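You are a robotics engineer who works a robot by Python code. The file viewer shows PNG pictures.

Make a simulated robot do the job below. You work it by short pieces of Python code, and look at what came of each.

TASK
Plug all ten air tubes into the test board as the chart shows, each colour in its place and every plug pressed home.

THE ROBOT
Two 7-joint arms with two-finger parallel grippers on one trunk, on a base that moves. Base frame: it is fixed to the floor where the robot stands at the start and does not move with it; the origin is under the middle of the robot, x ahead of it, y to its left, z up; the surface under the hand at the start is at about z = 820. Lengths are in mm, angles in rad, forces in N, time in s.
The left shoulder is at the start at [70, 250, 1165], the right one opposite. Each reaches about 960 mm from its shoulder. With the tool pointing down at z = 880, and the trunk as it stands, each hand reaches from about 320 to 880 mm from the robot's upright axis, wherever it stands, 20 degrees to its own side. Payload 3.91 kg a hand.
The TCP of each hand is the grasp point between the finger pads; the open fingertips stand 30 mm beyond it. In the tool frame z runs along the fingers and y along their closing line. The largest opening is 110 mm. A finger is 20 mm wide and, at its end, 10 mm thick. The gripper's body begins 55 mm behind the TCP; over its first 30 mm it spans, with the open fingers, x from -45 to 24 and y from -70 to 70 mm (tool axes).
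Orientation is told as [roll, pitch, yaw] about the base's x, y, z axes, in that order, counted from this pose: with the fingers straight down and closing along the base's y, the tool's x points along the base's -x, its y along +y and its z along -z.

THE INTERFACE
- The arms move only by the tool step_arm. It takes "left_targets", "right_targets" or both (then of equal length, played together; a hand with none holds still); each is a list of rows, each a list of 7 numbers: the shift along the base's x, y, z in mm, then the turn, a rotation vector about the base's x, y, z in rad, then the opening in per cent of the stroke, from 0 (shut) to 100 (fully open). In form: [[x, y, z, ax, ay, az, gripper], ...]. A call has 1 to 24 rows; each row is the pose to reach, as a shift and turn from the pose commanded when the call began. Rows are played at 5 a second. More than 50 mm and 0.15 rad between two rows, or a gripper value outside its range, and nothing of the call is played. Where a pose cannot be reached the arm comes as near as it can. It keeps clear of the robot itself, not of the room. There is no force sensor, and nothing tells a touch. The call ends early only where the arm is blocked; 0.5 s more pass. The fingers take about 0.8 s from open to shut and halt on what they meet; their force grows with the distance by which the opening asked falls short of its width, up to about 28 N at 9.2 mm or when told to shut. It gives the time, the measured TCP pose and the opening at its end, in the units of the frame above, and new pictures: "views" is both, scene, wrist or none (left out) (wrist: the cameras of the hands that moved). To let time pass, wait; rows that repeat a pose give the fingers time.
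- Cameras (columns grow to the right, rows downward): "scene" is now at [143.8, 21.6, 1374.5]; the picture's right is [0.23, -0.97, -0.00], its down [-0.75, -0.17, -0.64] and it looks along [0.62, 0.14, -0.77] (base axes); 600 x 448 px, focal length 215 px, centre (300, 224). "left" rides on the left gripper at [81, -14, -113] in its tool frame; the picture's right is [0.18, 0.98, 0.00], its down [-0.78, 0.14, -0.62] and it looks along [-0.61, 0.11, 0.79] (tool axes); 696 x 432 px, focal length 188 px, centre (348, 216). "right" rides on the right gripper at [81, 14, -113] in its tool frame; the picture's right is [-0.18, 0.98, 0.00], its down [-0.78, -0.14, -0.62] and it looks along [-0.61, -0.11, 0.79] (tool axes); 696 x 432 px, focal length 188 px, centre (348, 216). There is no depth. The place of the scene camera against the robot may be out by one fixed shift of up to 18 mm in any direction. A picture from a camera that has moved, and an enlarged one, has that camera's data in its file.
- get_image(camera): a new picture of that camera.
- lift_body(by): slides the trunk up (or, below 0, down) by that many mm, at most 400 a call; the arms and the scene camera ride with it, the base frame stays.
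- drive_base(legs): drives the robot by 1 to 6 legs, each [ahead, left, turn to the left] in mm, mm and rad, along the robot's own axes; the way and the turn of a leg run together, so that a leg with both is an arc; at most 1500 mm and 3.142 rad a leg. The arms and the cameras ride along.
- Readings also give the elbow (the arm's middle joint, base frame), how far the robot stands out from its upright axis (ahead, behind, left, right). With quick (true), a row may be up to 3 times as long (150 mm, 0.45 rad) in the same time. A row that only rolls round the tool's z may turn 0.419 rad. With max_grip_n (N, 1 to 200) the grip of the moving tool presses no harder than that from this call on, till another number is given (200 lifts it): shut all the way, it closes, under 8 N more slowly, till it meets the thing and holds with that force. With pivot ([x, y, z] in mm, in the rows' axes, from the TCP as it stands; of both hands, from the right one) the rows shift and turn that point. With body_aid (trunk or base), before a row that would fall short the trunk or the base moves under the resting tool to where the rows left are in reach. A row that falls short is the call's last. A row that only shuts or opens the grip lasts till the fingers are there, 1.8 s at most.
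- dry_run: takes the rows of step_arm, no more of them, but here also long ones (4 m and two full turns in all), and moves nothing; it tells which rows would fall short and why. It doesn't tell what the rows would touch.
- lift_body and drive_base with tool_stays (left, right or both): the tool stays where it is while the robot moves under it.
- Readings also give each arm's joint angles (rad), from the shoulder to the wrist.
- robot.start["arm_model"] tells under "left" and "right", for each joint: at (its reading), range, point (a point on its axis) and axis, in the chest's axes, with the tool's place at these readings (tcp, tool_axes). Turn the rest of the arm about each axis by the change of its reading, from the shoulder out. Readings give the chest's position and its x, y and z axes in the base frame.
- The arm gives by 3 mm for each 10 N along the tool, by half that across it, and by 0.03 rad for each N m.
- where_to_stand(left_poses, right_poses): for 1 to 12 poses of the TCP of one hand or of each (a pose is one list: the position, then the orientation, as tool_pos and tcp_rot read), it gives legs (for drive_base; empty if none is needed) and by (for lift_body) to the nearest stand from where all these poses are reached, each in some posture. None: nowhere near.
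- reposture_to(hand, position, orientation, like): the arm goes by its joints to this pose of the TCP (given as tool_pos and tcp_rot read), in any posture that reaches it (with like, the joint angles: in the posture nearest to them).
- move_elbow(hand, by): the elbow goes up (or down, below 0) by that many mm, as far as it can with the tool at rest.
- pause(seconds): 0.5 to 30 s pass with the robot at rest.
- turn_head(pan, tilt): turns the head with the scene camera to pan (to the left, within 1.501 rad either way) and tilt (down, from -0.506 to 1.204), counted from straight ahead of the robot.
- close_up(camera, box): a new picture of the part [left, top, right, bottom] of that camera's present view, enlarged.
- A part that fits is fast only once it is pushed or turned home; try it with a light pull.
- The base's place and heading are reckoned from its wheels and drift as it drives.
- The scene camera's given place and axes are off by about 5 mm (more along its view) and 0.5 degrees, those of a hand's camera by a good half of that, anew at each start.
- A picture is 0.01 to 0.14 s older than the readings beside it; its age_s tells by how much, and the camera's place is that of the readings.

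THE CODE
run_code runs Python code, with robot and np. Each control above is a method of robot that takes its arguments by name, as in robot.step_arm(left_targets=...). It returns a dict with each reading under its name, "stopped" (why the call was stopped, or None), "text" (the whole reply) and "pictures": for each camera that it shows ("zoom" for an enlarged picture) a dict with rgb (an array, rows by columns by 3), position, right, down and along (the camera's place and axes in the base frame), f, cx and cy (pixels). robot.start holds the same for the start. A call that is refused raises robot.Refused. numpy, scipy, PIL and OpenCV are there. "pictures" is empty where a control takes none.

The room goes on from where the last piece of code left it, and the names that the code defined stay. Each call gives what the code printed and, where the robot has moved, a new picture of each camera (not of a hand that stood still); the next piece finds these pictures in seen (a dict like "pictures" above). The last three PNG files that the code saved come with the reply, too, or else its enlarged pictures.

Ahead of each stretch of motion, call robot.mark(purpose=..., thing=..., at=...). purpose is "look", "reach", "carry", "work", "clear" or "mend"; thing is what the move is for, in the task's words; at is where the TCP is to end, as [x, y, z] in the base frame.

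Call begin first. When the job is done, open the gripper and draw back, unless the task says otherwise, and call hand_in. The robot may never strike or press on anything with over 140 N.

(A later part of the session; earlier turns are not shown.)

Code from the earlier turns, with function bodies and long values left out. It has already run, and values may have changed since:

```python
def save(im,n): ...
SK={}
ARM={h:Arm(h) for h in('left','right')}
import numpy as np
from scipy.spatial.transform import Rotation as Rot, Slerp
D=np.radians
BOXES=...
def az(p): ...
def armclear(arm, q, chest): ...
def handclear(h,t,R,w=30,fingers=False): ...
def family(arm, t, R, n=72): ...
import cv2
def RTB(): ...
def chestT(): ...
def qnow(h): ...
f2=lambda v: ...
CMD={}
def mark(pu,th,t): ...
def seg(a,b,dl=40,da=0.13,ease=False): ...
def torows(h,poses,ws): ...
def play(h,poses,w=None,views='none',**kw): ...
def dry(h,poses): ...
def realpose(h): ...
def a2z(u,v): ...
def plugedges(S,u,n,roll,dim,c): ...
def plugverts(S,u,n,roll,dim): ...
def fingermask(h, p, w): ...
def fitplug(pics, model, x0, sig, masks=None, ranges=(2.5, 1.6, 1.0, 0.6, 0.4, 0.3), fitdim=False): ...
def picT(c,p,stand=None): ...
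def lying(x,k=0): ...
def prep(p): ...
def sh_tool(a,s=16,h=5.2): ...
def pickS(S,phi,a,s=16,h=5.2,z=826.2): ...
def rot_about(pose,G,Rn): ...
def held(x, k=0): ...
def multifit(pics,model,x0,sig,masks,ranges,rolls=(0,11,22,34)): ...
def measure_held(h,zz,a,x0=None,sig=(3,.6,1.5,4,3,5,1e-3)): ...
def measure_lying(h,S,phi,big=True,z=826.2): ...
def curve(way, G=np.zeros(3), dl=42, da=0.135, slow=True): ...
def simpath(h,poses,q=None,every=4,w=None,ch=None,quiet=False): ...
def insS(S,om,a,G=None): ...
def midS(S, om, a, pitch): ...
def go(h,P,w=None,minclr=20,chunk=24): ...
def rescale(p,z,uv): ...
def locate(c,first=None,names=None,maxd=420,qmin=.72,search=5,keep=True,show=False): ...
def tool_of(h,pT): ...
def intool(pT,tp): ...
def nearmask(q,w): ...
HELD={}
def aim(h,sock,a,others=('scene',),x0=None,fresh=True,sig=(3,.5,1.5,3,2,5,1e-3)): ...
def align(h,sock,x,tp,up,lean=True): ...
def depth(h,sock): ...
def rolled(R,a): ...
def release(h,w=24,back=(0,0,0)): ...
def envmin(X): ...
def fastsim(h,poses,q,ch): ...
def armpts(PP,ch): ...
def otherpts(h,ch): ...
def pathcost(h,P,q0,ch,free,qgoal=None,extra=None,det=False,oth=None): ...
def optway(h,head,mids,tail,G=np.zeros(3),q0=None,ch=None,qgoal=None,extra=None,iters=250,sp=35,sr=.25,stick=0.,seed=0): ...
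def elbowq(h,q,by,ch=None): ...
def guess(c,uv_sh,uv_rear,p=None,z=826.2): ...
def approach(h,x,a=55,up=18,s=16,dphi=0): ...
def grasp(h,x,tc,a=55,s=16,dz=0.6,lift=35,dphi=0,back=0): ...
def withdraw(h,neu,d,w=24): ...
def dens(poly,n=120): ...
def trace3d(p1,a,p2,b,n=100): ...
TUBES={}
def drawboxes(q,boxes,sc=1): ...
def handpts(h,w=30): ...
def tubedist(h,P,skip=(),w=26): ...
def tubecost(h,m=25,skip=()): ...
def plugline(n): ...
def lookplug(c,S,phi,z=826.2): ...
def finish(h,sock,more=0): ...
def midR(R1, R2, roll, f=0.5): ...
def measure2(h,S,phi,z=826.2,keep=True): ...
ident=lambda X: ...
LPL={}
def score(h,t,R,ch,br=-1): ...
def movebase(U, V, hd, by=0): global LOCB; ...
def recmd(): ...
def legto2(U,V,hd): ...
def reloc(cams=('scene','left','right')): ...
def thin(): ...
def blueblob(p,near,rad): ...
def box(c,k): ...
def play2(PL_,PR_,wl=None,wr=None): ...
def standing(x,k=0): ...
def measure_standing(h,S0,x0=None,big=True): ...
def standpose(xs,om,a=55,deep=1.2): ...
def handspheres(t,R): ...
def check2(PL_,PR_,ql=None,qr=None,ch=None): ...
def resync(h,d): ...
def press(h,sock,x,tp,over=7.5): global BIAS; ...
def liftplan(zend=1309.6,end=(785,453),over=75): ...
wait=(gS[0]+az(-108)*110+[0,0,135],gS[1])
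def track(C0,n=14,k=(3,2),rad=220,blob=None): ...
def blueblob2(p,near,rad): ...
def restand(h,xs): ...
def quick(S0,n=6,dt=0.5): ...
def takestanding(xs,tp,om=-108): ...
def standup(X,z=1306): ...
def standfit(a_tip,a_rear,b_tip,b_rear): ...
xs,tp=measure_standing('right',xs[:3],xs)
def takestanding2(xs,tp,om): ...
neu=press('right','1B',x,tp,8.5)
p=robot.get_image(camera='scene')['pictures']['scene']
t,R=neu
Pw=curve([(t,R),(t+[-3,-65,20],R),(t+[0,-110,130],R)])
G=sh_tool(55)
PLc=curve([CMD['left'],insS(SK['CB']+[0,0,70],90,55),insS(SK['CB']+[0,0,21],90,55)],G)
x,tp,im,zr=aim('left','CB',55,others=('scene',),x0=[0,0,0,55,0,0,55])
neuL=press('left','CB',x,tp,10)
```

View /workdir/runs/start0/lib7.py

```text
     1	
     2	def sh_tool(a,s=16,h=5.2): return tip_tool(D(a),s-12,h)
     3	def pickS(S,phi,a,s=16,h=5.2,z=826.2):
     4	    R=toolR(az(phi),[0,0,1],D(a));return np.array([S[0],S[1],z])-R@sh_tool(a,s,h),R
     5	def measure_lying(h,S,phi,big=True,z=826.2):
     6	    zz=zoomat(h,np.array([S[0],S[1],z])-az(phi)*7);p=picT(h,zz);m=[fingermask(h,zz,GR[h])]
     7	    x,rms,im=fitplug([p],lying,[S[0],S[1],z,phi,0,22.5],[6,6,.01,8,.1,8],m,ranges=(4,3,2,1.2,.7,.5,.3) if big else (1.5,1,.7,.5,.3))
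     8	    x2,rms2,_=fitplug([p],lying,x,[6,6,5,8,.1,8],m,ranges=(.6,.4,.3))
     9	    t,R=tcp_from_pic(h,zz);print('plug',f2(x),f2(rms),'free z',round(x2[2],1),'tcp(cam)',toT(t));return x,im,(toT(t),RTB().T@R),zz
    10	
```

View /workdir/runs/start0/lib8.py

```text
     1	
     2	def held(x,k=0):
     3	    # x: along, lateral, normal offsets from the nominal shoulder point; a; yaw; roll ; x[6]=nominal a
     4	    a=D(x[3]);u=np.array([np.cos(a),np.tan(D(x[4])),np.sin(a)]);u,n=plugframe(u,[np.sin(a),0,-np.cos(a)]);a0=D(x[6])
     5	    S=sh_tool(x[6])+x[0]*np.array([np.cos(a0),0,np.sin(a0)])+[0,x[1],0]+x[2]*np.array([np.sin(a0),0,-np.cos(a0)]);return S,u,n,D(x[5])
     6	def multifit(pics,model,x0,sig,masks,ranges,rolls=(0,11,22,34)):
     7	    best=None
     8	    for r in rolls:
     9	        x=np.array(x0,float);x[5]=r;o=fitplug(pics,model,x,sig,masks,ranges)
    10	        if best is None or FITQ>best[0]: best=(FITQ,o)
    11	    return best[1]+(best[0],)
    12	def measure_held(h,zz,a,x0=None,sig=(3,.6,1.5,4,3,5,1e-3)):
    13	    p=toolpic(h,zz);m=[fingermask(h,zz,st[h+'_gripper_width'])]
    14	    x,rms,im,q=multifit([p],held,[0,0,0,a,0,0,a] if x0 is None else x0,sig,m,(1.8,1.2,.8,.5,.3,.3));print('held',f2(x),f2(rms),round(q,2));return x,im
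    15	def measure_lying(h,S,phi,big=True,z=826.2):
    16	    zz=zoomat(h,np.array([S[0],S[1],z])-az(phi)*7);p=picT(h,zz);m=[fingermask(h,zz,GR[h])];x=[S[0],S[1],z,phi,0,22.5]
    17	    if big: x,rms,im=fitplug([p],lying,x,[6,6,.01,8,.1,1],m,ranges=(5,4,3,2,1.2))
    18	    x,rms,im,q=multifit([p],lying,x,[6,6,.01,8,.1,5],m,(1.5,1,.7,.5,.3))
    19	    x2,rms2,_=fitplug([p],lying,x,[6,6,5,8,.1,5],m,ranges=(.6,.4,.3))
    20	    t,R=tcp_from_pic(h,zz);print('plug',f2(x),f2(rms),round(q,2),'free z',round(x2[2],1),'tcp(cam)',toT(t));return x,im,(toT(t),RTB().T@R),zz
    21	
```

View /workdir/runs/start0/lib9.py

```text
     1	
     2	from scipy.interpolate import PchipInterpolator
     3	from scipy.spatial.transform import RotationSpline
     4	def curve(way,G=np.zeros(3),dl=42,da=0.135,slow=True):
     5	    # way: list of TCP poses (first = present); the point G of the tool follows a smooth line
     6	    pts=np.array([t+R@G for t,R in way]);Rs=[R for t,R in way]
     7	    c=np.r_[0,np.cumsum([max(np.linalg.norm(pts[i+1]-pts[i])/dl,ang(Rs[i+1],Rs[i])/da,1e-3) for i in range(len(way)-1)])]
     8	    fp=PchipInterpolator(c,pts);rv=Slerp(c,Rot.from_matrix(Rs));s=np.linspace(0,c[-1],600)
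     9	    Rr=rv(s).as_matrix();T=fp(s)-Rr@G
    10	    d=np.maximum(np.linalg.norm(np.diff(T,axis=0),axis=1)/dl,(rv(s[1:])*rv(s[:-1]).inv()).magnitude()/da);L=np.r_[0,np.cumsum(d)]
    11	    if slow:
    12	        v=np.minimum(1,np.sqrt(np.minimum(L[1:]+.15,L[-1]-L[:-1]+.05)/1.6));L=np.r_[0,np.cumsum(d/v)]
    13	    n=int(np.ceil(L[-1]));ss=np.interp(np.arange(1,n+1)/n*L[-1],L,s);ss[-1]=c[-1]
    14	    return [(fp(x)-rv(x).as_matrix()@G,rv(x).as_matrix()) for x in ss]
    15	def simpath(h,poses,q=None,every=4,w=None,ch=None,quiet=False):
    16	    ch=ch or chestT();a=ARM[h];q=qnow(h) if q is None else np.array(q);worst=[1e9,1e9,1e9,0];prev=None;wn=['','']
    17	    for i,(t,R) in enumerate(poses):
    18	        q0=q;q,e=ikstep(a,q,(t-ch[0])@ch[1],ch[1].T@R,25);c=armclear(a,q,ch);hc=handclear(h,t,R,GR[h] if w is None else w);mg=np.minimum(q-a.lim[:,0],a.lim[:,1]-q).min()
    19	        if c[0]<worst[0]:wn[0]=c[1]
    20	        if hc[0]<worst[1]:wn[1]=hc[1]
    21	        worst=[min(worst[0],c[0]),min(worst[1],hc[0]),min(worst[2],mg),max(worst[3],np.abs(q-q0).max() if e<1e-3 else 9)]
    22	        if not quiet and (i%every==every-1 or i==len(poses)-1): print(i,t.round(0),f2(q),'elb',c[2].round(0),round(c[0]),c[1],hc,'' if e<1e-3 else 'FAIL')
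    23	    if not quiet: print('worst arm %.0f %s hand %.0f %s margin %.2f step %.2f'%(worst[0],wn[0],worst[1],wn[1],worst[2],worst[3]))
    24	    return q,worst
    25	def insS(S,om,a,G=None):
    26	    R=toolR([0,0,-1],az(om),D(a));return np.array(S,float)-R@(sh_tool(a) if G is None else G),R
    27	def midS(S,om,a,pitch):
    28	    # plug pitched down by pitch (0 lying, 90 pin down), leaning toward om
    29	    u=az(om)*np.cos(D(pitch))+np.array([0,0,-np.sin(D(pitch))]);n=az(om)*np.sin(D(pitch))+np.array([0,0,np.cos(D(pitch))]);R=toolR(u,n,D(a));return np.array(S,float)-R@sh_tool(a),R
    30	
```

View /workdir/runs/start0/lib10.py

```text
     1	
     2	USED=set()
     3	def rescale(p,z,uv): return (np.asarray(uv)-[z['cx'],z['cy']])*p['f']/z['f']+[p['cx'],p['cy']]
     4	def locate(c,first=None,names=None,maxd=420,qmin=.72,search=5,keep=True,show=False):
     5	    p=robot.get_image(camera=c)['pictures'][c];pc=calp(c,p);H,W=p['rgb'].shape[:2];zs_=[first] if first is not None else [];o={};ims=[];info={}
     6	    m=fingermask(c,p,st[c+'_gripper_width']) if c!='scene' else None
     7	    for n in names or list(SK):
     8	        if n in USED: continue
     9	        X=toB(SK[n]);d=(X-pc['position']);uv=proj(pc,X)
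    10	        if d@pc['along']<30 or not(6<uv[0]<W-6 and 6<uv[1]<H-6): continue
    11	        if c!='scene' and (np.linalg.norm(d)>maxd or -d[2]/np.linalg.norm(d)<.25 or m[int(uv[1]),int(uv[0])] or (uv[1]>235 and 150<uv[0]<570)): continue
    12	        zz=None
    13	        for z_ in zs_:
    14	            u4=proj(calp(c,z_),X+_grid([-13,13],[-13,13],[0]))
    15	            if (u4>0).all() and (u4[:,0]<W).all() and (u4[:,1]<H).all(): zz=z_;break
    16	        if zz is None:
    17	            u4=proj(pc,X+_grid([-15,15],[-15,15],[0]));k=min(6,max(1.01,min(W/np.ptp(u4[:,0]),H/np.ptp(u4[:,1]))));zz=zoom(c,uv[0],uv[1],k);zs_.append(zz)
    18	        C,u2,q,im=findring(calp(c,zz),X,search);im=cv2.resize(im,(72,72),interpolation=cv2.INTER_AREA);cv2.putText(im,f'{n} {q:.2f}',(0,9),0,.33,(0,255,0));ims.append(im)
    19	        if q>qmin:o[n]=rescale(p,zz,u2)*1
    20	    def pose(d): return picT(c,applycal(p,d*[1,1,1,1e-3,1e-3,1e-3]))
    21	    sig=np.array([1.,1,1,2.5,2.5,2.5]);d=np.zeros(6)
    22	    for it in range(3):
    23	        if not o: break
    24	        X=np.array([SK[n] for n in o]);U=np.array(list(o.values()))
    25	        def res(d):
    26	            q=pose(d);dep=(X-q['position'])@q['along'];return np.r_[((proj(q,X)-U)*(dep/q['f'])[:,None]/(.06+dep[:,None]*1e-4)).ravel(),d/sig]
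    27	        r=least_squares(res,d,loss='soft_l1',f_scale=2.5);d=r.x;e=np.linalg.norm(r.fun[:-6].reshape(-1,2),axis=1)
    28	        if e.max()>6: print('drop',list(o)[e.argmax()],e.max().round(1));o.pop(list(o)[e.argmax()])
    29	        else: break
    30	    print(c,'sockets',list(o),'corr',f2(d),'res',e.round(1) if o else '')
    31	    if keep and len(o)>=2: OBS.append((c,nr(p),dict(st),len(STAND)-1,o))
    32	    if show and ims: save(np.hstack(ims),f'rings_{c}.png')
    33	    return (lambda z_: picT(c,applycal(z_,d*[1,1,1,1e-3,1e-3,1e-3])))
    34	def tool_of(h,pT):
    35	    q=toolpic(h,pT);R=cam(pT)[1].T@cam(q)[1];return pT['position']-R@q['position'],R
    36	
```

View /workdir/runs/start0/lib2.py

```text
     1	
     2	import cv2
     3	from scipy.optimize import least_squares
     4	def patch(p,C,e1,e2,half,s):
     5	    g=(np.arange(int(2*half*s))+.5)/s-half
     6	    X=C+g[None,:,None]*e1+g[:,None,None]*e2
     7	    uv=proj(p,X).astype(np.float32)-.5
     8	    H,W=p['rgb'].shape[:2];ok=(uv[...,0]>=0).all() and (uv[...,1]>=0).all() and (uv[...,0]<W-1).all() and (uv[...,1]<H-1).all()
     9	    return cv2.remap(np.ascontiguousarray(p['rgb']),uv[...,0],uv[...,1],cv2.INTER_CUBIC),ok,g
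    10	def findring(p,C,search=10,s=6):
    11	    # C: guess (base frame). gives the refined point on the same level, its pixel, a quality
    12	    e1,e2=np.array([1.,0,0]),np.array([0,1.,0]);C=np.array(C,float)
    13	    for it in range(3):
    14	        half=11+(search if it==0 else 1)
    15	        im,ok,g=patch(p,C,e1,e2,half,s)
    16	        f=cv2.GaussianBlur(im.astype(np.float32),(0,0),1.2)
    17	        gx=cv2.Sobel(f,-1,1,0);gy=cv2.Sobel(f,-1,0,1)
    18	        Jxx=(gx*gx).sum(-1);Jyy=(gy*gy).sum(-1);Jxy=(gx*gy).sum(-1);m=np.sqrt(Jxx+Jyy)+1e-3
    19	        if it==0:
    20	            k=np.arange(-int(9.5*s),int(9.5*s)+1)/s;kx,ky=np.meshgrid(k,k);r=np.hypot(kx,ky)+1e-6
    21	            w=((r>2.3)&(r<9.3))/r;c2=((kx*kx-ky*ky)/r/r*w).astype(np.float32);s2=(2*kx*ky/r/r*w).astype(np.float32)
    22	            cap=np.minimum(m,np.percentile(m,90))/m/m
    23	            sc=cv2.filter2D((Jxx-Jyy)*cap,-1,c2)+cv2.filter2D(2*Jxy*cap,-1,s2)
    24	            gx_,gy_=np.meshgrid(g,g);sc[np.hypot(gx_,gy_)>search]=-1e9
    25	            j,i=np.unravel_index(sc.argmax(),sc.shape);C=C+g[i]*e1+g[j]*e2
    26	        else:
    27	            X,Y=np.meshgrid(g,g);c=np.zeros(2)
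    28	            for _ in range(4):
    29	                dx,dy=X-c[0],Y-c[1];r=np.hypot(dx,dy)+1e-6
    30	                rad=(Jxx*dx*dx+2*Jxy*dx*dy+Jyy*dy*dy)/r/r/m/m
    31	                w=((r>2.0)&(r<9.6))*np.clip((rad-.75)*4,0,1)/m/r
    32	                a,b,d=(w*Jxx).sum(),(w*Jxy).sum(),(w*Jyy).sum()
    33	                c=np.linalg.solve([[a+1e-6,b],[b,d+1e-6]],[(w*(Jxx*X+Jxy*Y)).sum(),(w*(Jxy*X+Jyy*Y)).sum()])
    34	            mk=(r>2)&(r<9.6);q=float((rad*m*mk).sum()/(m*mk).sum());C=C+c[0]*e1+c[1]*e2
    35	    return C,proj(p,C),(q if ok else 0),im
    36	
```

View /workdir/runs/start0/lib.py

```text
     1	
     2	import numpy as np
     3	from scipy.spatial.transform import Rotation as Rot, Slerp
     4	D=np.radians
     5	def sdbox(X,lo,hi):
     6	    c=(np.array(lo)+hi)/2;h=(np.array(hi)-lo)/2;q=np.abs(X-c)-h
     7	    return np.linalg.norm(np.maximum(q,0),axis=-1)+np.minimum(q.max(-1),0)
     8	BOXES={'table':([312,-785,780],[1045,545,820]),'board':([585,-545,820],[820,313,826]),'valve':([606,-248,820],[720,20,864]),
     9	'clamp':([622,76,820],[670,232,864]),'drawer':([745,76,820],[793,232,864]),'rodc':([636,232,820],[656,278,854]),'rodd':([759,232,820],[779,278,854]),
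    10	'vice':([623,-466,820],[672,-309,864]),'shutter':([745,-466,820],[794,-309,864]),'rodv':([637,-512,820],[657,-466,854]),'rods':([759,-512,820],[779,-466,854]),
    11	'air':([757,-75,820],[813,27,865]),'knob':([768,-11,820],[800,21,892]),'jet':([757,-219,820],[813,-157,864]),'nozzle':([775,-252,820],[795,-219,854]),'wall':([1060,-3000,0],[1200,3000,3000]),
    12	'chartbase':([341,-165,820],[544,266,824])}
    13	_ca=np.array([150.,0,273]);_cl=np.linalg.norm(_ca);_ca/=_cl;_cn=np.array([_ca[2],0,-_ca[0]])
    14	def sdchart(X):
    15	    d=X-np.array([341,0,821.]);Y=np.stack([d@_ca,d[...,1],d@_cn],-1)
    16	    a=sdbox(Y,[0,-165,-2],[_cl,266,4])
    17	    b=np.maximum(sdbox(X,[341,-95,820],[525,195,1094]),-Y[...,2])
    18	    return np.minimum(a,b)
    19	def envd(X,skip=()):
    20	    ds={n:sdbox(X,*b) for n,b in BOXES.items() if n not in skip};ds['chart']=sdchart(X);return ds
    21	def _grid(x,y,z): return np.array([[a,b,c] for a in x for b in y for c in z],float)
    22	def handpts(h,w=30):
    23	    sg=1 if h=='right' else -1
    24	    ax=np.array([[-0.18*sg,0.98,0],[-0.78,-0.14*sg,-0.62],[-0.61,-0.11*sg,0.79]])
    25	    fing=_grid([-10,10],[-w/2-10,-w/2,w/2,w/2+10],[30,15,0,-20,-40])
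    26	    body=np.vstack([_grid([-45,-10,24],np.linspace(-66,66,9),[-55,-70,-85,-108])])
    27	    camb=_grid([-15,15],[-15,15],[0,-32])@ax+np.array([81,14*sg,-113])
    28	    th=np.linspace(0,2*np.pi,13)[:-1];ring=np.stack([48*np.cos(th),48*np.sin(th),np.full(12,-135)],1)
    29	    return fing,np.vstack([body,ring]),camb
    30	def plugframe(u,n):
    31	    u=np.array(u,float);u/=np.linalg.norm(u);n=np.array(n,float);n-=u*(n@u);n/=np.linalg.norm(n);return u,n
    32	def toolR(u,n,a):
    33	    u,n=plugframe(u,n);z=np.sin(a)*u-np.cos(a)*n;x=np.cos(a)*u+np.sin(a)*n
    34	    return np.stack([x,np.cross(z,x),z],1)
    35	def tip_tool(a,s=16,h=5):
    36	    return np.array([-10,0,30.])+h*np.array([np.sin(a),0,-np.cos(a)])+(s+12)*np.array([np.cos(a),0,np.sin(a)])
    37	def az(p): return np.array([np.cos(D(p)),np.sin(D(p)),0])
    38	def pickpose(tip,phi,a,s=16,h=5):
    39	    R=toolR(az(phi),[0,0,1],D(a));return np.array([tip[0],tip[1],826.])-R@tip_tool(D(a),s,h),R
    40	def inspose(sock,om,a,up=0,s=16,h=5):
    41	    R=toolR([0,0,-1],az(om),D(a));return np.array(sock)+[0,0,up-12]-R@tip_tool(D(a),s,h),R
    42	def ikstep(arm,q,t,R,iters=30,qn=None,kn=0.0):
    43	    q=np.array(q,float)
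    44	    for it in range(iters):
    45	        tt,RR,P,A=arm.fk(q)
    46	        e=np.r_[(t-tt)/300,Rot.from_matrix(R@RR.T).as_rotvec()]
    47	        ne=np.linalg.norm(e)
    48	        if ne<2e-4 and (it>0 or kn==0):break
    49	        if ne>0.3:e*=0.3/ne
    50	        J=np.vstack([np.cross(A,tt-P).T/300,A.T]);free=np.ones(7)
    51	        for _ in range(3):
    52	            Jf=J*free;Ji=Jf.T@np.linalg.inv(Jf@Jf.T+1e-4*np.eye(6));dq=Ji@e
    53	            if kn and it==0: dq+=kn*free*((np.eye(7)-Ji@Jf)@(qn-q))
    54	            bad=((q+dq<arm.lim[:,0])&(q<=arm.lim[:,0]+1e-9))|((q+dq>arm.lim[:,1])&(q>=arm.lim[:,1]-1e-9))
    55	            if not (bad&(free>0)).any():break
    56	            free[bad]=0
    57	        q=np.clip(q+dq,arm.lim[:,0],arm.lim[:,1])
    58	    return q,ne
    59	def armclear(arm,q,chest):
    60	    # chest=(pos,R) in bench axes
    61	    t,R,P,A=arm.fk(q);P=P@chest[1].T+chest[0]
    62	    s=np.linspace(0,1,12)[:,None]
    63	    X=np.vstack([P[1]+(P[3]-P[1])*s,P[3]+(P[5]-P[3])*s]);r=np.r_[np.full(12,70),np.linspace(70,58,12)]
    64	    ds=envd(X);n=min(ds,key=lambda k:(ds[k]-r).min());return (ds[n]-r).min(),n,P[3]
    65	def handclear(h,t,R,w=30,fingers=False):
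    66	    f,b,c=handpts(h,w);out=[]
    67	    for nm,X in(('body',b),('cam',c))+((('fing',f),) if fingers else ()):
    68	        ds=envd(X@R.T+t);n=min(ds,key=lambda k:ds[k].min());out.append((round(float(ds[n].min()),1),nm+':'+n))
    69	    return min(out)
    70	def family(arm,t,R,n=72):
    71	    # all postures (chest axes) by swivel angle
    72	    S=arm.fk(np.zeros(7))[2][1];W=t-190*R[:,2];d=np.linalg.norm(W-S);out=[]
    73	    if d>768 or d<250:return out
    74	    L1,L2=400.5,370.5;e=(W-S)/d;al=(L1**2-L2**2+d*d)/(2*d);rr=np.sqrt(max(L1**2-al**2,1))
    75	    e1=np.array([0,0,1.])-e*e[2];e1/=np.linalg.norm(e1);e2=np.cross(e,e1)*(1 if arm.h=='right' else -1);sg=1 if arm.h=='left' else -1
    76	    for sw in np.linspace(-180,180,n,endpoint=False):
    77	        E=S+al*e+rr*(np.cos(D(sw))*e1+np.sin(D(sw))*e2)
    78	        u=(E-S)/L1;f=(W-E)/L2;nn=np.cross(u,f);nn/=np.linalg.norm(nn)
    79	        u=Rot.from_rotvec(-nn*0.053).apply(u);f=Rot.from_rotvec(nn*0.052).apply(f)
    80	        q=np.zeros(7);q[1]=np.arcsin(np.clip(sg*u[1],-1,1));q[0]=np.arctan2(u[0],-u[2]);q[3]=np.arccos(np.clip(u@f,-1,1))
    81	        if q[0]<-1.16:q[0]+=2*np.pi
    82	        def sol(i,cur,want):
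    83	            A=arm.fk(q)[3];ax=A[i];c=cur(A);c=c-ax*(c@ax);w_=want-ax*(want@ax);return np.arctan2(np.cross(c,w_)@ax,c@w_)
    84	        q[2]=sol(2,lambda A:A[3],nn)
    85	        m=np.cross(f,R[:,2]);q6=np.arctan2(np.linalg.norm(m),f@R[:,2]);q3=q.copy()
    86	        for br in(1,-1):
    87	            q=q3.copy();q[4]=sol(4,lambda A:A[5],br*m);q[5]=br*q6
    88	            RR=arm.fk(q)[1];q[6]=sol(6,lambda A:RR[:,0],R[:,0])
    89	            mg=np.minimum(q-arm.lim[:,0],arm.lim[:,1]-q).min()
    90	            if mg>0: out.append((sw,br,mg,q))
    91	    return out
    92	
```

```python
print(chestT(),LPL)
def fam(h,pose,ch,n=72,clr=20):
    t,R=pose;out=[]
    for sw,br,mg,q in family(ARM[h],(t-ch[0])@ch[1],ch[1].T@R,n):
        c=armclear(ARM[h],q,ch)
        if c[0]>clr: out.append((sw,br,mg,q,c[0],c[1],c[2]))
    return out
def best(h,pose,ch,n=72):
    o=fam(h,pose,ch,n);s=[]
    for br in(-1,1):
        oo=[v for v in o if v[1]==br]
        if oo:
            b=max(oo,key=lambda v:min(v[2],v[4]/150));s.append(f'br{br} sw[{min(v[0] for v in oo):.0f},{max(v[0] for v in oo):.0f}] best sw{b[0]:.0f} mg{b[2]:.2f} clr{b[4]:.0f} q{f2(b[3])}')
    return ' | '.join(s) or '-'
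ch=chestT()
for a in (55,50,45):
  for nm,h,S,phi in(('k2L','left',(909,182),92),('k2L','right',(909,182),92),('k2R','right',(938,-335),-88),('k2R','left',(938,-335),-88)):
    print(a,nm,h,best(h,pickS(S,phi,a),ch),handclear(h,*pickS(S,phi,a)))
```

```text
(array([ 134. ,   74.6, 1311.8]), array([[ 1. , -0.2,  0. ],
       [ 0.2,  1. , -0. ],
       [-0. ,  0. ,  1. ]])) {'b1n': array([459. , 451. , 826.2, 168. ,  -0. ,  18.5]), 'b2n': array([383.8, 390.6, 826.2, 179.7,  -0. ,  15.4]), 'k3n': array([450. , 362. , 826.2, 181. ,  -0. ,  23.4]), 'b3n': array([388. , 335. , 826.2, 180. ,   0. ,  18.2]), 'b1f': array([967.1, 430.3, 826.2,  -0.3,  -0. ,  23. ]), 'b2f': array([884.5, 484. , 826.2,  10.8,  -0. ,  23.6]), 'k3f': array([965.2, 352.4, 826.2,  -1.8,  -0. ,  19.7]), 'b3f': array([902.7, 332.9, 826.2,  -0.5,  -0.1,  22.3])}
55 k2L left - (21.7, 'body:table')
55 k2L right - (21.7, 'body:table')
55 k2R right - (21.7, 'body:table')
55 k2R left - (21.7, 'body:table')
50 k2L left - (29.5, 'body:table')
50 k2L right br-1 sw[-55,75] best sw-45 mg0.21 clr30 q[ 1.24 -0.15  2.36  0.37 -1.3  -1.18  1.12] | br1 sw[-55,75] best sw50 mg0.28 clr35 q[ 1.23  0.12 -2.29  0.37  0.12  0.94 -1.85] (29.5, 'body:table')
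50 k2R right br-1 sw[-70,95] best sw50 mg0.36 clr51 q[ 1.22  0.36 -2.21  0.41  1.27 -1.31 -1.01] | br1 sw[-70,95] best sw50 mg0.36 clr51 q[ 1.22  0.36 -2.21  0.41 -1.87  1.31  2.13] (29.5, 'body:table')
50 k2R left - (29.5, 'body:table')
45 k2L left - (37.1, 'body:table')
45 k2L right br-1 sw[-65,90] best sw-45 mg0.21 clr41 q[ 1.28 -0.19  2.35  0.43 -1.37 -1.14  1.15] | br1 sw[-65,90] best sw55 mg0.36 clr44 q[ 1.25  0.13 -2.21  0.43 -0.09  0.89 -1.73] (37.1, 'body:table')
45 k2R right br-1 sw[-80,110] best sw55 mg0.44 clr63 q[ 1.24  0.42 -2.12  0.5   1.25 -1.29 -1.02] | br1 sw[-80,110] best sw55 mg0.44 clr63 q[ 1.24  0.42 -2.12  0.5  -1.89  1.29  2.12] (37.1, 'body:table')
45 k2R left - (37.1, 'body:table')
at 230 s; pictures: none, as the robot has not moved
```

```python
for k,v in TUBES.items(): print(k,len(v),v[::max(1,len(v)//10)].round(0).tolist())
print(standup(np.array([800,400,820.])),wait,xs)
def armtube(h,q,ch):
    t,R,P,A=ARM[h].fk(q);X,r=armpts(P[None],ch);T=np.vstack(list(TUBES.values()));return (np.linalg.norm(X[0][:,None]-T[None],axis=-1)-(r[:,None]-12)).min()
def best(h,pose,ch,n=48,brs=(-1,)):
    o=fam(h,pose,ch,n);s=[]
    for br in brs:
        oo=[v+(armtube(h,v[3],ch),) for v in o if v[1]==br]
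        if oo:
            b=max(oo,key=lambda v:min(v[2],v[4]/150,(v[7]+30)/150));s.append(f'br{br} sw[{min(v[0] for v in oo):.0f},{max(v[0] for v in oo):.0f}] sw{b[0]:.0f} mg{b[2]:.2f} clr{b[4]:.0f} tube{b[7]:.0f} q{f2(b[3])}')
    return ' | '.join(s) or '-'
ch=chestT()
for a in (55,50,45,40):
  for dp in (0,12):
    print(a,dp,'k2R',best('right',pickS((938,-335),-88+dp,a),ch),'|| k2L',best('right',pickS((909,182),92-dp,a),ch))
```

```text
yel 38 [[677.0, -225.0, 870.0], [677.0, -225.0, 905.0], [696.0, -204.0, 908.0], [718.0, -168.0, 902.0], [737.0, -130.0, 898.0], [761.0, -94.0, 899.0], [796.0, -73.0, 906.0], [831.0, -82.0, 926.0], [842.0, -112.0, 954.0], [820.0, -144.0, 971.0], [797.0, -173.0, 954.0], [786.0, -184.0, 915.0], [785.0, -185.0, 898.0]]
red 38 [[678.0, -4.0, 870.0], [678.0, -4.0, 905.0], [673.0, 1.0, 922.0], [655.0, 27.0, 953.0], [636.0, 66.0, 950.0], [636.0, 104.0, 934.0], [663.0, 112.0, 901.0], [699.0, 89.0, 890.0], [727.0, 58.0, 903.0], [747.0, 25.0, 925.0], [765.0, -13.0, 941.0], [783.0, -48.0, 928.0], [786.0, -53.0, 897.0]]
b1 38 [[677.0, -49.0, 870.0], [677.0, -49.0, 905.0], [676.0, -46.0, 925.0], [653.0, -61.0, 962.0], [615.0, -62.0, 990.0], [576.0, -51.0, 1014.0], [551.0, -17.0, 1032.0], [554.0, 29.0, 1032.0], [585.0, 57.0, 1013.0], [617.0, 70.0, 981.0], [641.0, 83.0, 942.0], [654.0, 86.0, 897.0], [652.0, 90.0, 895.0]]
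b2 38 [[677.0, -93.0, 870.0], [677.0, -93.0, 905.0], [683.0, -91.0, 922.0], [701.0, -102.0, 964.0], [740.0, -111.0, 990.0], [784.0, -106.0, 1005.0], [822.0, -79.0, 1013.0], [840.0, -37.0, 1006.0], [829.0, 7.0, 994.0], [807.0, 43.0, 972.0], [785.0, 71.0, 941.0], [774.0, 88.0, 899.0], [772.0, 89.0, 895.0]]
[(array([655.9, 235.5, 914.3]), array([[ 0. ,  1. ,  0. ],
       [ 0.9, -0. , -0.5],
       [-0.5,  0. , -0.9]])), (array([663.9, 242.4, 931.3]), array([[ 0. ,  1. ,  0. ],
       [ 0.9, -0. , -0.5],
       [-0.5,  0. , -0.9]])), (array([673.9, 251.2, 952.8]), array([[ 0.1,  1. ,  0. ],
       [ 0.9, -0.1, -0.4],
       [-0.4,  0.1, -0.9]])), (array([684. , 260.1, 974.4]), array([[ 0.1,  1. ,  0.1],
       [ 0.9, -0.1, -0.3],
       [-0.3,  0.1, -0.9]])), (array([694.2, 269. , 996. ]), array([[ 0.2,  1. ,  0.1],
       [ 1. , -0.1, -0.2],
       [-0.2,  0.1, -1. ]])), (array([ 704.3,  278.1, 1017.6]), array([[ 0.2,  1. ,  0.1],
       [ 1. , -0.2, -0.2],
       [-0.2,  0.1, -1. ]])), (array([ 714.5,  287.2, 1039.1]), array([[ 0.2,  1. ,  0.1],
       [ 1. , -0.2, -0.1],
       [-0.1,  0.1, -1. ]])), (array([ 724.7,  296.5, 1060.5]), array([[ 0.2,  1. ,  0.2],
       [ 1. , -0.2, -0. ],
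       [ 0. ,  0.2, -1. ]])), (array([ 735. ,  306. , 1081.9]), array([[ 0.3,  0.9,  0.2],
       [ 1. , -0.3,  0.1],
       [ 0.1,  0.2, -1. ]])), (array([ 745.2,  315.7, 1103.1]), array([[ 0.3,  0.9,  0.2],
       [ 0.9, -0.3,  0.1],
       [ 0.2,  0.2, -1. ]])), (array([ 755.6,  325.6, 1124.2]), array([[ 0.3,  0.9,  0.3],
       [ 0.9, -0.4,  0.2],
       [ 0.3,  0.2, -0.9]])), (array([ 765.9,  335.7, 1145.2]), array([[ 0.3,  0.9,  0.3],
       [ 0.9, -0.4,  0.3],
       [ 0.4,  0.2, -0.9]])), (array([ 776.3,  346.1, 1166. ]), array([[ 0.3,  0.9,  0.3],
       [ 0.8, -0.4,  0.4],
       [ 0.5,  0.2, -0.9]])), (array([ 786.8,  356.8, 1186.6]), array([[ 0.3,  0.9,  0.4],
       [ 0.8, -0.5,  0.4],
       [ 0.5,  0.1, -0.8]])), (array([ 797.3,  367.7, 1207.1]), array([[ 0.3,  0.8,  0.4],
       [ 0.7, -0.5,  0.5],
       [ 0.6,  0.1, -0.8]])), (array([ 807.9,  379. , 1227.4]), array([[ 0.3,  0.8,  0.4],
       [ 0.6, -0.5,  0.5],
       [ 0.7,  0.1, -0.7]])), (array([ 818.5,  390.5, 1247.5]), array([[ 0.3,  0.8,  0.5],
       [ 0.6, -0.6,  0.6],
       [ 0.8,  0.1, -0.6]])), (array([ 829.2,  402.4, 1267.4]), array([[ 0.3,  0.8,  0.5],
       [ 0.5, -0.6,  0.6],
       [ 0.8,  0.1, -0.6]])), (array([ 839.3,  413.8, 1286. ]), array([[ 0.3,  0.8,  0.6],
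       [ 0.4, -0.6,  0.7],
       [ 0.9,  0. , -0.5]])), (array([ 846.4,  422. , 1298.9]), array([[ 0.3,  0.8,  0.6],
       [ 0.4, -0.6,  0.7],
       [ 0.9,  0. , -0.5]])), (array([ 850.2,  426.5, 1305.8]), array([[ 0.3,  0.8,  0.6],
       [ 0.3, -0.7,  0.7],
       [ 0.9, -0. , -0.4]])), (array([ 843.7,  425.1, 1310. ]), array([[ 0.3,  0.8,  0.6],
       [ 0.3, -0.7,  0.7],
       [ 0.9, -0. , -0.4]])), (array([ 838.2,  424. , 1313.7]), array([[ 0.3,  0.8,  0.6],
       [ 0.3, -0.6,  0.7],
       [ 0.9, -0. , -0.4]])), (array([ 833.7,  423.1, 1316.6]), array([[ 0.3,  0.8,  0.6],
       [ 0.3, -0.6,  0.7],
       [ 0.9, -0. , -0.4]])), (array([ 830.3,  422.4, 1318.8]), array([[ 0.3,  0.8,  0.6],
       [ 0.3, -0.6,  0.7],
       [ 0.9, -0. , -0.4]])), (array([ 828.7,  422. , 1319.8]), array([[ 0.3,  0.8,  0.6],
       [ 0.3, -0.6,  0.7],
       [ 0.9, -0. , -0.4]]))] (array([ 699.8,  278.2, 1003.8]), array([[-0.3, -1. ,  0.2],
       [-0.8,  0.3,  0.5],
       [-0.6,  0. , -0.8]])) [717.5 385.5 833.    0.6  -0.   40.4]
55 0 k2R - || k2L -
55 12 k2R br-1 sw[-45,105] sw45 mg0.23 clr66 tube-1 q[ 1.3   0.44 -2.34  0.73  1.12 -1.25 -0.87] || k2L br-1 sw[-60,82] sw82 mg0.15 clr26 tube-23 q[ 1.12  0.32 -1.72  0.72  2.71 -0.62  1.52]
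50 0 k2R br-1 sw[-38,98] sw52 mg0.38 clr50 tube18 q[ 1.21  0.36 -2.16  0.41  1.23 -1.32 -1.01] || k2L br-1 sw[-52,75] sw-38 mg0.08 clr34 tube-24 q[ 1.25 -0.13  2.49  0.37 -1.42 -1.15  1.11]
50 12 k2R br-1 sw[-75,112] sw52 mg0.37 clr78 tube14 q[ 1.3   0.51 -2.2   0.77  1.07 -1.25 -0.93] || k2L br-1 sw[-68,90] sw-38 mg0.06 clr57 tube-28 q[ 1.38 -0.25  2.51  0.74 -1.22 -1.04  0.98]
45 0 k2R br-1 sw[-75,105] sw60 mg0.46 clr60 tube34 q[ 1.22  0.43 -2.03  0.5   1.17 -1.31 -1.03] || k2L br-1 sw[-68,90] sw-45 mg0.21 clr41 tube-7 q[ 1.28 -0.19  2.35  0.43 -1.37 -1.14  1.15]
45 12 k2R br-1 sw[-75,120] sw60 mg0.51 clr90 tube29 q[ 1.27  0.56 -2.06  0.79  1.03 -1.24 -1.  ] || k2L br-1 sw[-68,90] sw-45 mg0.09 clr68 tube-15 q[ 1.37 -0.31  2.38  0.75 -1.2  -1.04  1.07]
40 0 k2R br-1 sw[-82,112] sw60 mg0.52 clr68 tube50 q[ 1.25  0.47 -2.03  0.55  1.24 -1.28 -1.05] || k2L br-1 sw[-68,90] sw-45 mg0.18 clr50 tube9 q[ 1.3  -0.22  2.35  0.46 -1.46 -1.11  1.19]
40 12 k2R br-1 sw[-82,128] sw60 mg0.51 clr99 tube44 q[ 1.29  0.59 -2.06  0.81  1.11 -1.2  -1.05] || k2L br-1 sw[-60,90] sw68 mg0.29 clr64 tube-12 q[ 1.28  0.25 -2.01  0.74  2.57 -0.59  1.87]
at 230 s; pictures: none, as the robot has not moved
```

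```python
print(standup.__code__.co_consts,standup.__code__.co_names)
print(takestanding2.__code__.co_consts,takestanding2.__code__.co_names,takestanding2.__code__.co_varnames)
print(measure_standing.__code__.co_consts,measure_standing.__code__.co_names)
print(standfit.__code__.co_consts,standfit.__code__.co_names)
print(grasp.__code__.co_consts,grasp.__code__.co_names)
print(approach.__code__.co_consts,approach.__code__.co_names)
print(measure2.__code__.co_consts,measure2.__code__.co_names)
for t_,R_ in standup(np.array([800,400,820.]))[-7:]:
    u=R_@np.array([np.cos(D(55)),0,np.sin(D(55))]);print((t_+R_@G).round(0),np.degrees(np.arctan2(u[1],u[0])).round(0),np.degrees(np.arcsin(u[2])).round(0))
o=lookplug('scene',(938,-335),-88);print(type(o),len(o) if isinstance(o,tuple) else '')
```

```text
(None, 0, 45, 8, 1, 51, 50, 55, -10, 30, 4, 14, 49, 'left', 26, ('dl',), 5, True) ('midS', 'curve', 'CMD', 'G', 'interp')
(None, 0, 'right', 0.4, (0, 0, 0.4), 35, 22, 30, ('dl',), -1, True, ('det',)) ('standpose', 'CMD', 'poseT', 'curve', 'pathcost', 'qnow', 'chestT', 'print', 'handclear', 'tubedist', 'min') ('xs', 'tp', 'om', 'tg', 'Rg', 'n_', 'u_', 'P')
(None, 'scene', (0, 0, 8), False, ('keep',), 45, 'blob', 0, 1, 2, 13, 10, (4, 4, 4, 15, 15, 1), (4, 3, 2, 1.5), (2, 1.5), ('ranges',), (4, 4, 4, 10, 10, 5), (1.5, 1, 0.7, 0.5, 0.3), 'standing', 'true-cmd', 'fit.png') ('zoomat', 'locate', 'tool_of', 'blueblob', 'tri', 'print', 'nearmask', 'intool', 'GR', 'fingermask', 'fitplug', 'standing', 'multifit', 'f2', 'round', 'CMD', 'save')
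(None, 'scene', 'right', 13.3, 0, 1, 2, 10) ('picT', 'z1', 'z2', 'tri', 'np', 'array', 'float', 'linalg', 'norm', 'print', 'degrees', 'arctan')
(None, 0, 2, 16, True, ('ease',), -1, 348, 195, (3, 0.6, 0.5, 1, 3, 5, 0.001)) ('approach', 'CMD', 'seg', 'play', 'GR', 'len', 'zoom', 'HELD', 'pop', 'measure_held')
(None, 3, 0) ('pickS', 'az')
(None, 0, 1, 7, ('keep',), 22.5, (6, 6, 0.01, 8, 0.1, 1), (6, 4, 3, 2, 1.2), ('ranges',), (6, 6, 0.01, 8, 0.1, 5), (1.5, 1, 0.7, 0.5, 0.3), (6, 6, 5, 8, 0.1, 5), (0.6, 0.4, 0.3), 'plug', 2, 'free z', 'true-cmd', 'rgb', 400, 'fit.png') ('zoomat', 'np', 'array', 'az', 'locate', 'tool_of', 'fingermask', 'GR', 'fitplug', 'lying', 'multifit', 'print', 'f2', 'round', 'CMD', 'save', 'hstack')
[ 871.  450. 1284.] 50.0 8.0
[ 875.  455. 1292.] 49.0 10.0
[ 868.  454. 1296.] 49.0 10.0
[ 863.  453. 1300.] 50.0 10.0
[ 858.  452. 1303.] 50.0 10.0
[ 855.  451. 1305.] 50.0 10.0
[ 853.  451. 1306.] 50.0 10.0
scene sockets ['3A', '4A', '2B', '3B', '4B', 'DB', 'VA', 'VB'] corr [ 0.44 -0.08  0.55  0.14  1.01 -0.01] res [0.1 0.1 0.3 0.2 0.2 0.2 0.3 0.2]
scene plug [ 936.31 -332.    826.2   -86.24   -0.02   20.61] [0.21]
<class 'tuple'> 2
at 230 s; pictures: 1027_zoom.png, 1028_zoom.png, 1029_zoom.png
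```

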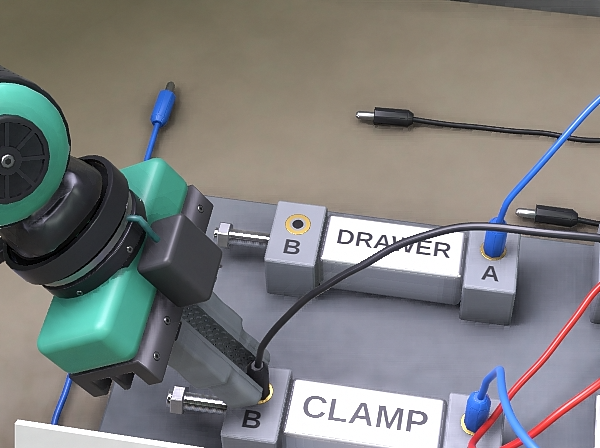

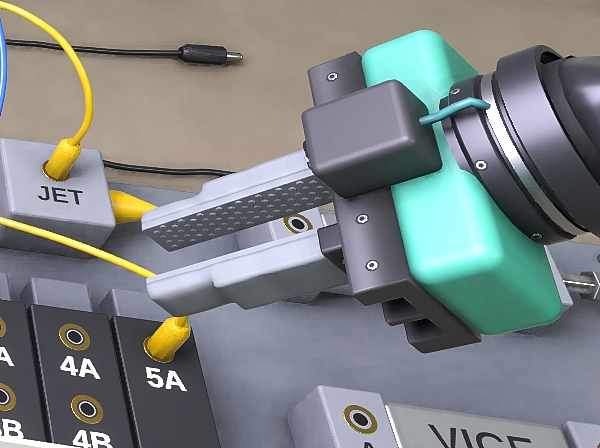

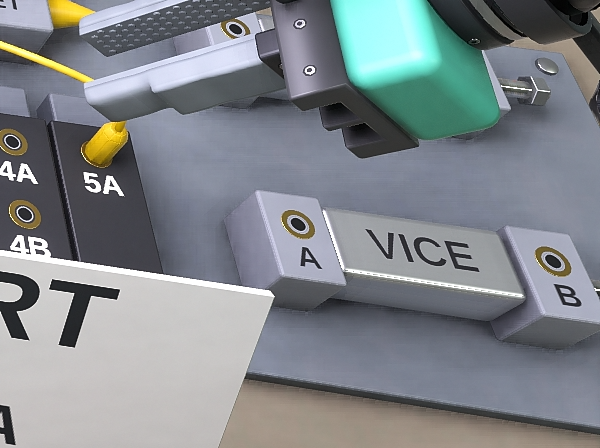

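```python
import dis
k2R=o[0];k2L=lookplug('scene',(909,182),92)[0]
TUBES['k3']=np.array([np.array([652,212,867.])*(1-s)+np.array([635,-48,865.])*s+[0,0,0] for s in np.linspace(0,1,2)])[:0]
del TUBES['k3']
A2=50;G2=sh_tool(A2)
hov=approach('right',k2R,A2,22,16,10);print(hov[0],best('right',hov,chestT()))
print(CMD['right'][0]+CMD['right'][1]@G2)
up=(hov[0]+[-20,10,90],hov[1])
for rl in (-1,1):
  for f in (0,):
    Rm=Slerp([0,1],Rot.from_matrix([CMD['right'][1],hov[1]]))(.5).as_matrix()
    mid=(np.array([790,-300,1080.])-Rm@G2,Rm)
    PR=optway('right',[CMD['right']],[mid],[up,hov],G=G2,extra=tubecost('right'),iters=150,sp=20,stick=.05,seed=rl+1)
    print(tubedist('right',PR).round(0))
```

```text
scene sockets ['3A', '4A', '2B', '3B', '4B', 'DB', 'VA', 'VB'] corr [ 0.43 -0.08  0.55  0.14  1.01 -0.01] res [0.1 0.1 0.3 0.2 0.2 0.2 0.3 0.2]
scene plug [906.83 181.85 826.2   93.62  -0.    21.34] [0.43]
[ 931.3 -300.   869.9] br-1 sw[-82,120] sw60 mg0.49 clr95 tube26 q[ 1.3   0.55 -2.07  0.83  0.97 -1.33 -0.95]
[ 634.7 -158.5  995.3]
rows 16 cost 8.12 margin 0.39(j4) arm 82 hand 23 self 272 other 360 step 0.14 min|q6| 0.86 err 0.001 qend [ 1.31  0.55 -2.12  0.83  1.   -1.31 -0.93] elbow [ 620. -274. 1210.]
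  vias [array([ 794., -283., 1038.])]
[ 79.  87.  96. 106. 114. 110. 112. 119. 129. 110.  91.  69.  45.  29.  15.   9.]
rows 16 cost 7.99 margin 0.39(j4) arm 90 hand 23 self 272 other 360 step 0.18 min|q6| 0.85 err 0.001 qend [ 1.3   0.55 -2.08  0.83  0.98 -1.32 -0.94] elbow [ 619. -276. 1207.]
  vias [array([ 794., -279., 1029.])]
[ 78.  85.  93. 100. 106. 103. 103. 109. 121. 107.  89.  70.  46.  30.  15.   9.]
at 230 s; pictures: 1034_zoom.png, 1035_zoom.png, 1036_zoom.png
```

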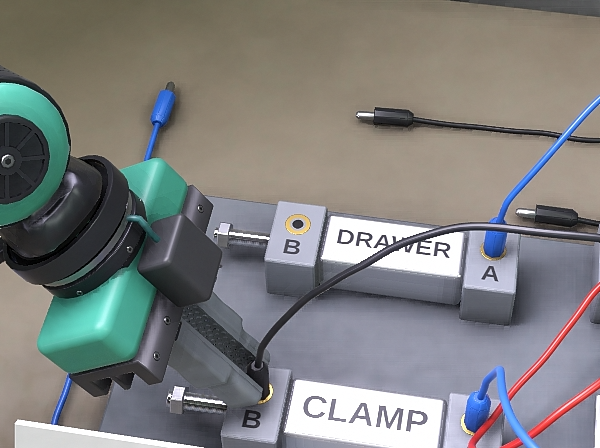

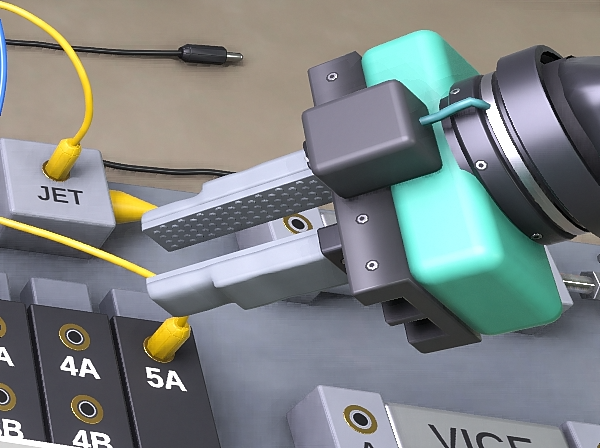

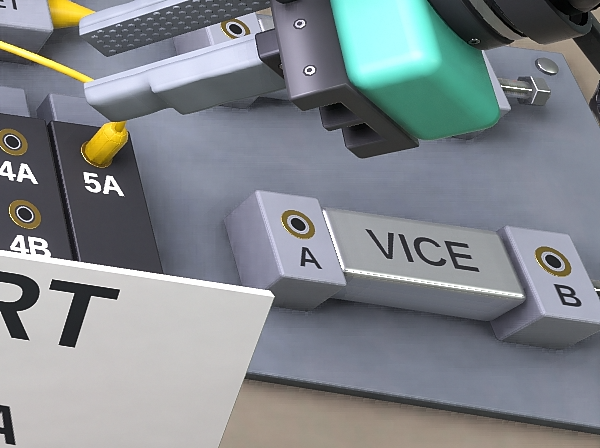

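```python
for a_ in (50,47,45,42):
  for dp in (0,5,10):
    g=approach('right',k2R,a_,0,16,dp);print(a_,dp,tubedist('right',[g]).round(0),best('right',g,chestT()))
  for om in (-95,-105,-115):
    g=insS(SK['2B'],om,a_);print('   2B',om,tubedist('right',[g]).round(0),handclear('right',*g),best('right',g,chestT()))
```

```text
50 0 [34.] br-1 sw[-75,98] sw52 mg0.39 clr59 tube18 q[ 1.24  0.39 -2.17  0.51  1.2  -1.32 -0.98]
50 5 [15.] br-1 sw[-75,105] sw52 mg0.38 clr73 tube18 q[ 1.27  0.45 -2.19  0.65  1.14 -1.28 -0.95]
50 10 [4.] br-1 sw[-75,112] sw52 mg0.37 clr80 tube13 q[ 1.29  0.5  -2.2   0.76  1.08 -1.25 -0.93]
   2B -95 [17.] (52.1, 'cam:valve') br-1 sw[52,158] sw90 mg0.56 clr89 tube103 q[ 0.34  1.2  -0.88  1.95  1.58 -0.74 -0.89]
   2B -105 [17.] (46.5, 'body:chart') br-1 sw[-60,158] sw68 mg0.50 clr73 tube114 q[ 1.24  1.27 -1.99  2.02  1.48 -0.31 -0.5 ]
   2B -115 [18.] (39.1, 'body:chart') br-1 sw[-52,150] sw68 mg0.43 clr52 tube127 q[ 1.21  1.28 -1.99  2.08  0.88 -0.29  0.2 ]
47 0 [35.] br-1 sw[-75,105] sw52 mg0.39 clr67 tube29 q[ 1.26  0.42 -2.18  0.55  1.24 -1.29 -0.99]
47 5 [21.] br-1 sw[-75,112] sw60 mg0.52 clr74 tube27 q[ 1.25  0.49 -2.05  0.67  1.07 -1.3  -0.98]
47 10 [6.] br-1 sw[-75,120] sw52 mg0.36 clr87 tube22 q[ 1.31  0.51 -2.2   0.77  1.12 -1.22 -0.96]
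   2B -95 [17.] (43.7, 'cam:valve') br-1 sw[52,158] sw98 mg0.58 clr94 tube97 q[ 0.12  1.11 -0.6   1.93  1.58 -0.82 -0.98]
   2B -105 [17.] (45.1, 'cam:valve') br-1 sw[-60,158] sw68 mg0.51 clr78 tube109 q[ 1.17  1.28 -1.93  2.    1.62 -0.26 -0.67]
   2B -115 [18.] (39.4, 'body:chart') br-1 sw[-52,150] sw68 mg0.45 clr57 tube122 q[ 1.13  1.29 -1.93  2.07  0.87 -0.23  0.18]
45 0 [39.] br-1 sw[-75,105] sw60 mg0.53 clr67 tube33 q[ 1.24  0.46 -2.04  0.57  1.15 -1.31 -1.01]
45 5 [24.] br-1 sw[-75,112] sw60 mg0.52 clr79 tube32 q[ 1.26  0.51 -2.05  0.69  1.09 -1.28 -1.  ]
45 10 [13.] br-1 sw[-75,120] sw60 mg0.51 clr89 tube28 q[ 1.27  0.55 -2.06  0.78  1.04 -1.25 -1.  ]
   2B -95 [17.] (38.1, 'cam:valve') br-1 sw[52,158] sw82 mg0.59 clr101 tube93 q[ 0.5   1.25 -1.11  1.92  1.81 -0.59 -1.08]
   2B -105 [17.] (39.6, 'cam:valve') br-1 sw[60,158] sw68 mg0.52 clr82 tube105 q[ 1.12  1.29 -1.89  1.99  1.75 -0.24 -0.81]
   2B -115 [18.] (39.0, 'body:chart') br-1 sw[52,158] sw68 mg0.45 clr61 tube120 q[ 1.08  1.3  -1.88  2.06  0.88 -0.19  0.15]
42 0 [43.] br-1 sw[-82,112] sw60 mg0.53 clr74 tube43 q[ 1.25  0.48 -2.04  0.6   1.19 -1.29 -1.02]
42 5 [31.] br-1 sw[-82,120] sw60 mg0.52 clr85 tube41 q[ 1.27  0.53 -2.05  0.7   1.14 -1.25 -1.02]
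42 10 [21.] br-1 sw[-82,120] sw60 mg0.51 clr94 tube37 q[ 1.28  0.57 -2.06  0.79  1.09 -1.22 -1.03]
   2B -95 [17.] (29.8, 'cam:valve') br-1 sw[60,158] sw120 mg0.61 clr95 tube87 q[-0.12  0.81 -0.15  1.9   1.49 -1.12 -1.1 ]
   2B -105 [17.] (31.6, 'cam:valve') br-1 sw[52,158] sw82 mg0.54 clr88 tube100 q[ 0.31  1.26 -0.97  1.97  1.68 -0.44 -0.89]
   2B -115 [18.] (38.9, 'body:chart') br-1 sw[52,158] sw68 mg0.47 clr66 tube116 q[ 0.99  1.31 -1.8   2.04  0.9  -0.13  0.1 ]
at 230 s; pictures: none, as the robot has not moved
```

```python
hov=approach('right',k2R,A2,22,16,2);up=(hov[0]+[-10,5,90],hov[1])
Rm=Slerp([0,1],Rot.from_matrix([CMD['right'][1],hov[1]]))(.5).as_matrix();mid=(np.array([795,-280,1035.])-Rm@G2,Rm)
PR=optway('right',[CMD['right']],[mid],[up,hov],G=G2,extra=tubecost('right'),iters=80,sp=12,stick=.1)
print(tubedist('right',PR).round(0))
tL,RL=neuL
waitL=insS(np.array([900,187,0])+90*az(120)+[0,0,955],120,55)
print(waitL[0],best('left',waitL,chestT()),best('left',insS([900,187,833],120,55),chestT()),best('left',insS([900,187,833],105,55),chestT()))
PLw=curve([(tL,RL),(tL+[0,40,55],RL),waitL],G);pathcost('left',PLw,qnow('left'),chestT(),(tL,waitL[0]),det=True)
print([handclear('left',*p_,fingers=True) for p_ in PLw[2::3]])
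```

```text
rows 16 cost 6.83 margin 0.41(j4) arm 55 hand 23 self 262 other 360 step 0.15 min|q6| 0.85 err 0.001 qend [ 1.28  0.47 -2.11  0.67  1.11 -1.36 -0.94] elbow [ 624. -246. 1198.]
  vias [array([ 795., -277., 1023.])]
[ 76.  82.  93.  96.  95. 102. 111. 122. 120. 109.  95.  77.  58.  44.  35.  31.]
[844.9 282.4 989.8] br-1 sw[45,172] sw90 mg0.82 clr143 tube325 q[ 1.34  0.41 -1.61  1.15  1.81 -0.85 -0.68] br-1 sw[52,150] sw98 mg0.44 clr77 tube204 q[ 1.16  0.04 -1.54  0.58  1.85 -0.81 -0.97] -
rows 9 cost 3.86 margin 0.79(j3) arm 111 hand 10 self 257 other 999 step 0.13 min|q6| 0.78 err 0.001 qend [ 1.38  0.41 -1.69  1.15  1.87 -0.81 -0.69] elbow [ 475.  547. 1238.]
[(77.3, 'fing:clamp'), (97.5, 'fing:drawer'), (105.6, 'fing:drawer')]
at 230 s; pictures: none, as the robot has not moved
```

```python
mark('clear','black tube in CLAMP B',waitL[0])
play('left',[(tL,RL),(tL,RL)]+PLw,[0,24]+[24]*3+[30]*(len(PLw)-3))
mark('reach','black tube for 2B and DRAWER B',hov[0])
go('right',PR,25)
xk,tp,zz=measure2('right',k2R,k2R[3])
```

```text
t=232.6 left at [845.2 283.7 988.9] err [ 0.3  1.3 -0.9] 0.003 w 29.5 q [ 1.38  0.42 -1.68  1.17  1.86 -0.81 -0.68] elb [ 474.  554. 1239.] 
t=236.8 right at [ 931.7 -300.1  870.1] err [-1.9 -0.6  0.2] 0.003 w 24.6 q [ 1.3   0.5  -2.12  0.73  1.1  -1.37 -0.91] elb [ 624. -252. 1204.] 
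   predicted [ 1.28  0.47 -2.11  0.67  1.11 -1.36 -0.95]
right sockets ['SA', 'SB'] corr [-0.22 -0.33  0.56  1.39 -0.5   0.77] res [0.1 0.1]
plug [ 935.88 -331.78  826.2   -87.23   -0.03   27.16] [0.07] 0.54 free z 827.0 true-cmd [-0.  -0.1 -0.3]
at 237 s; pictures: scene, right, left, fit.png
```

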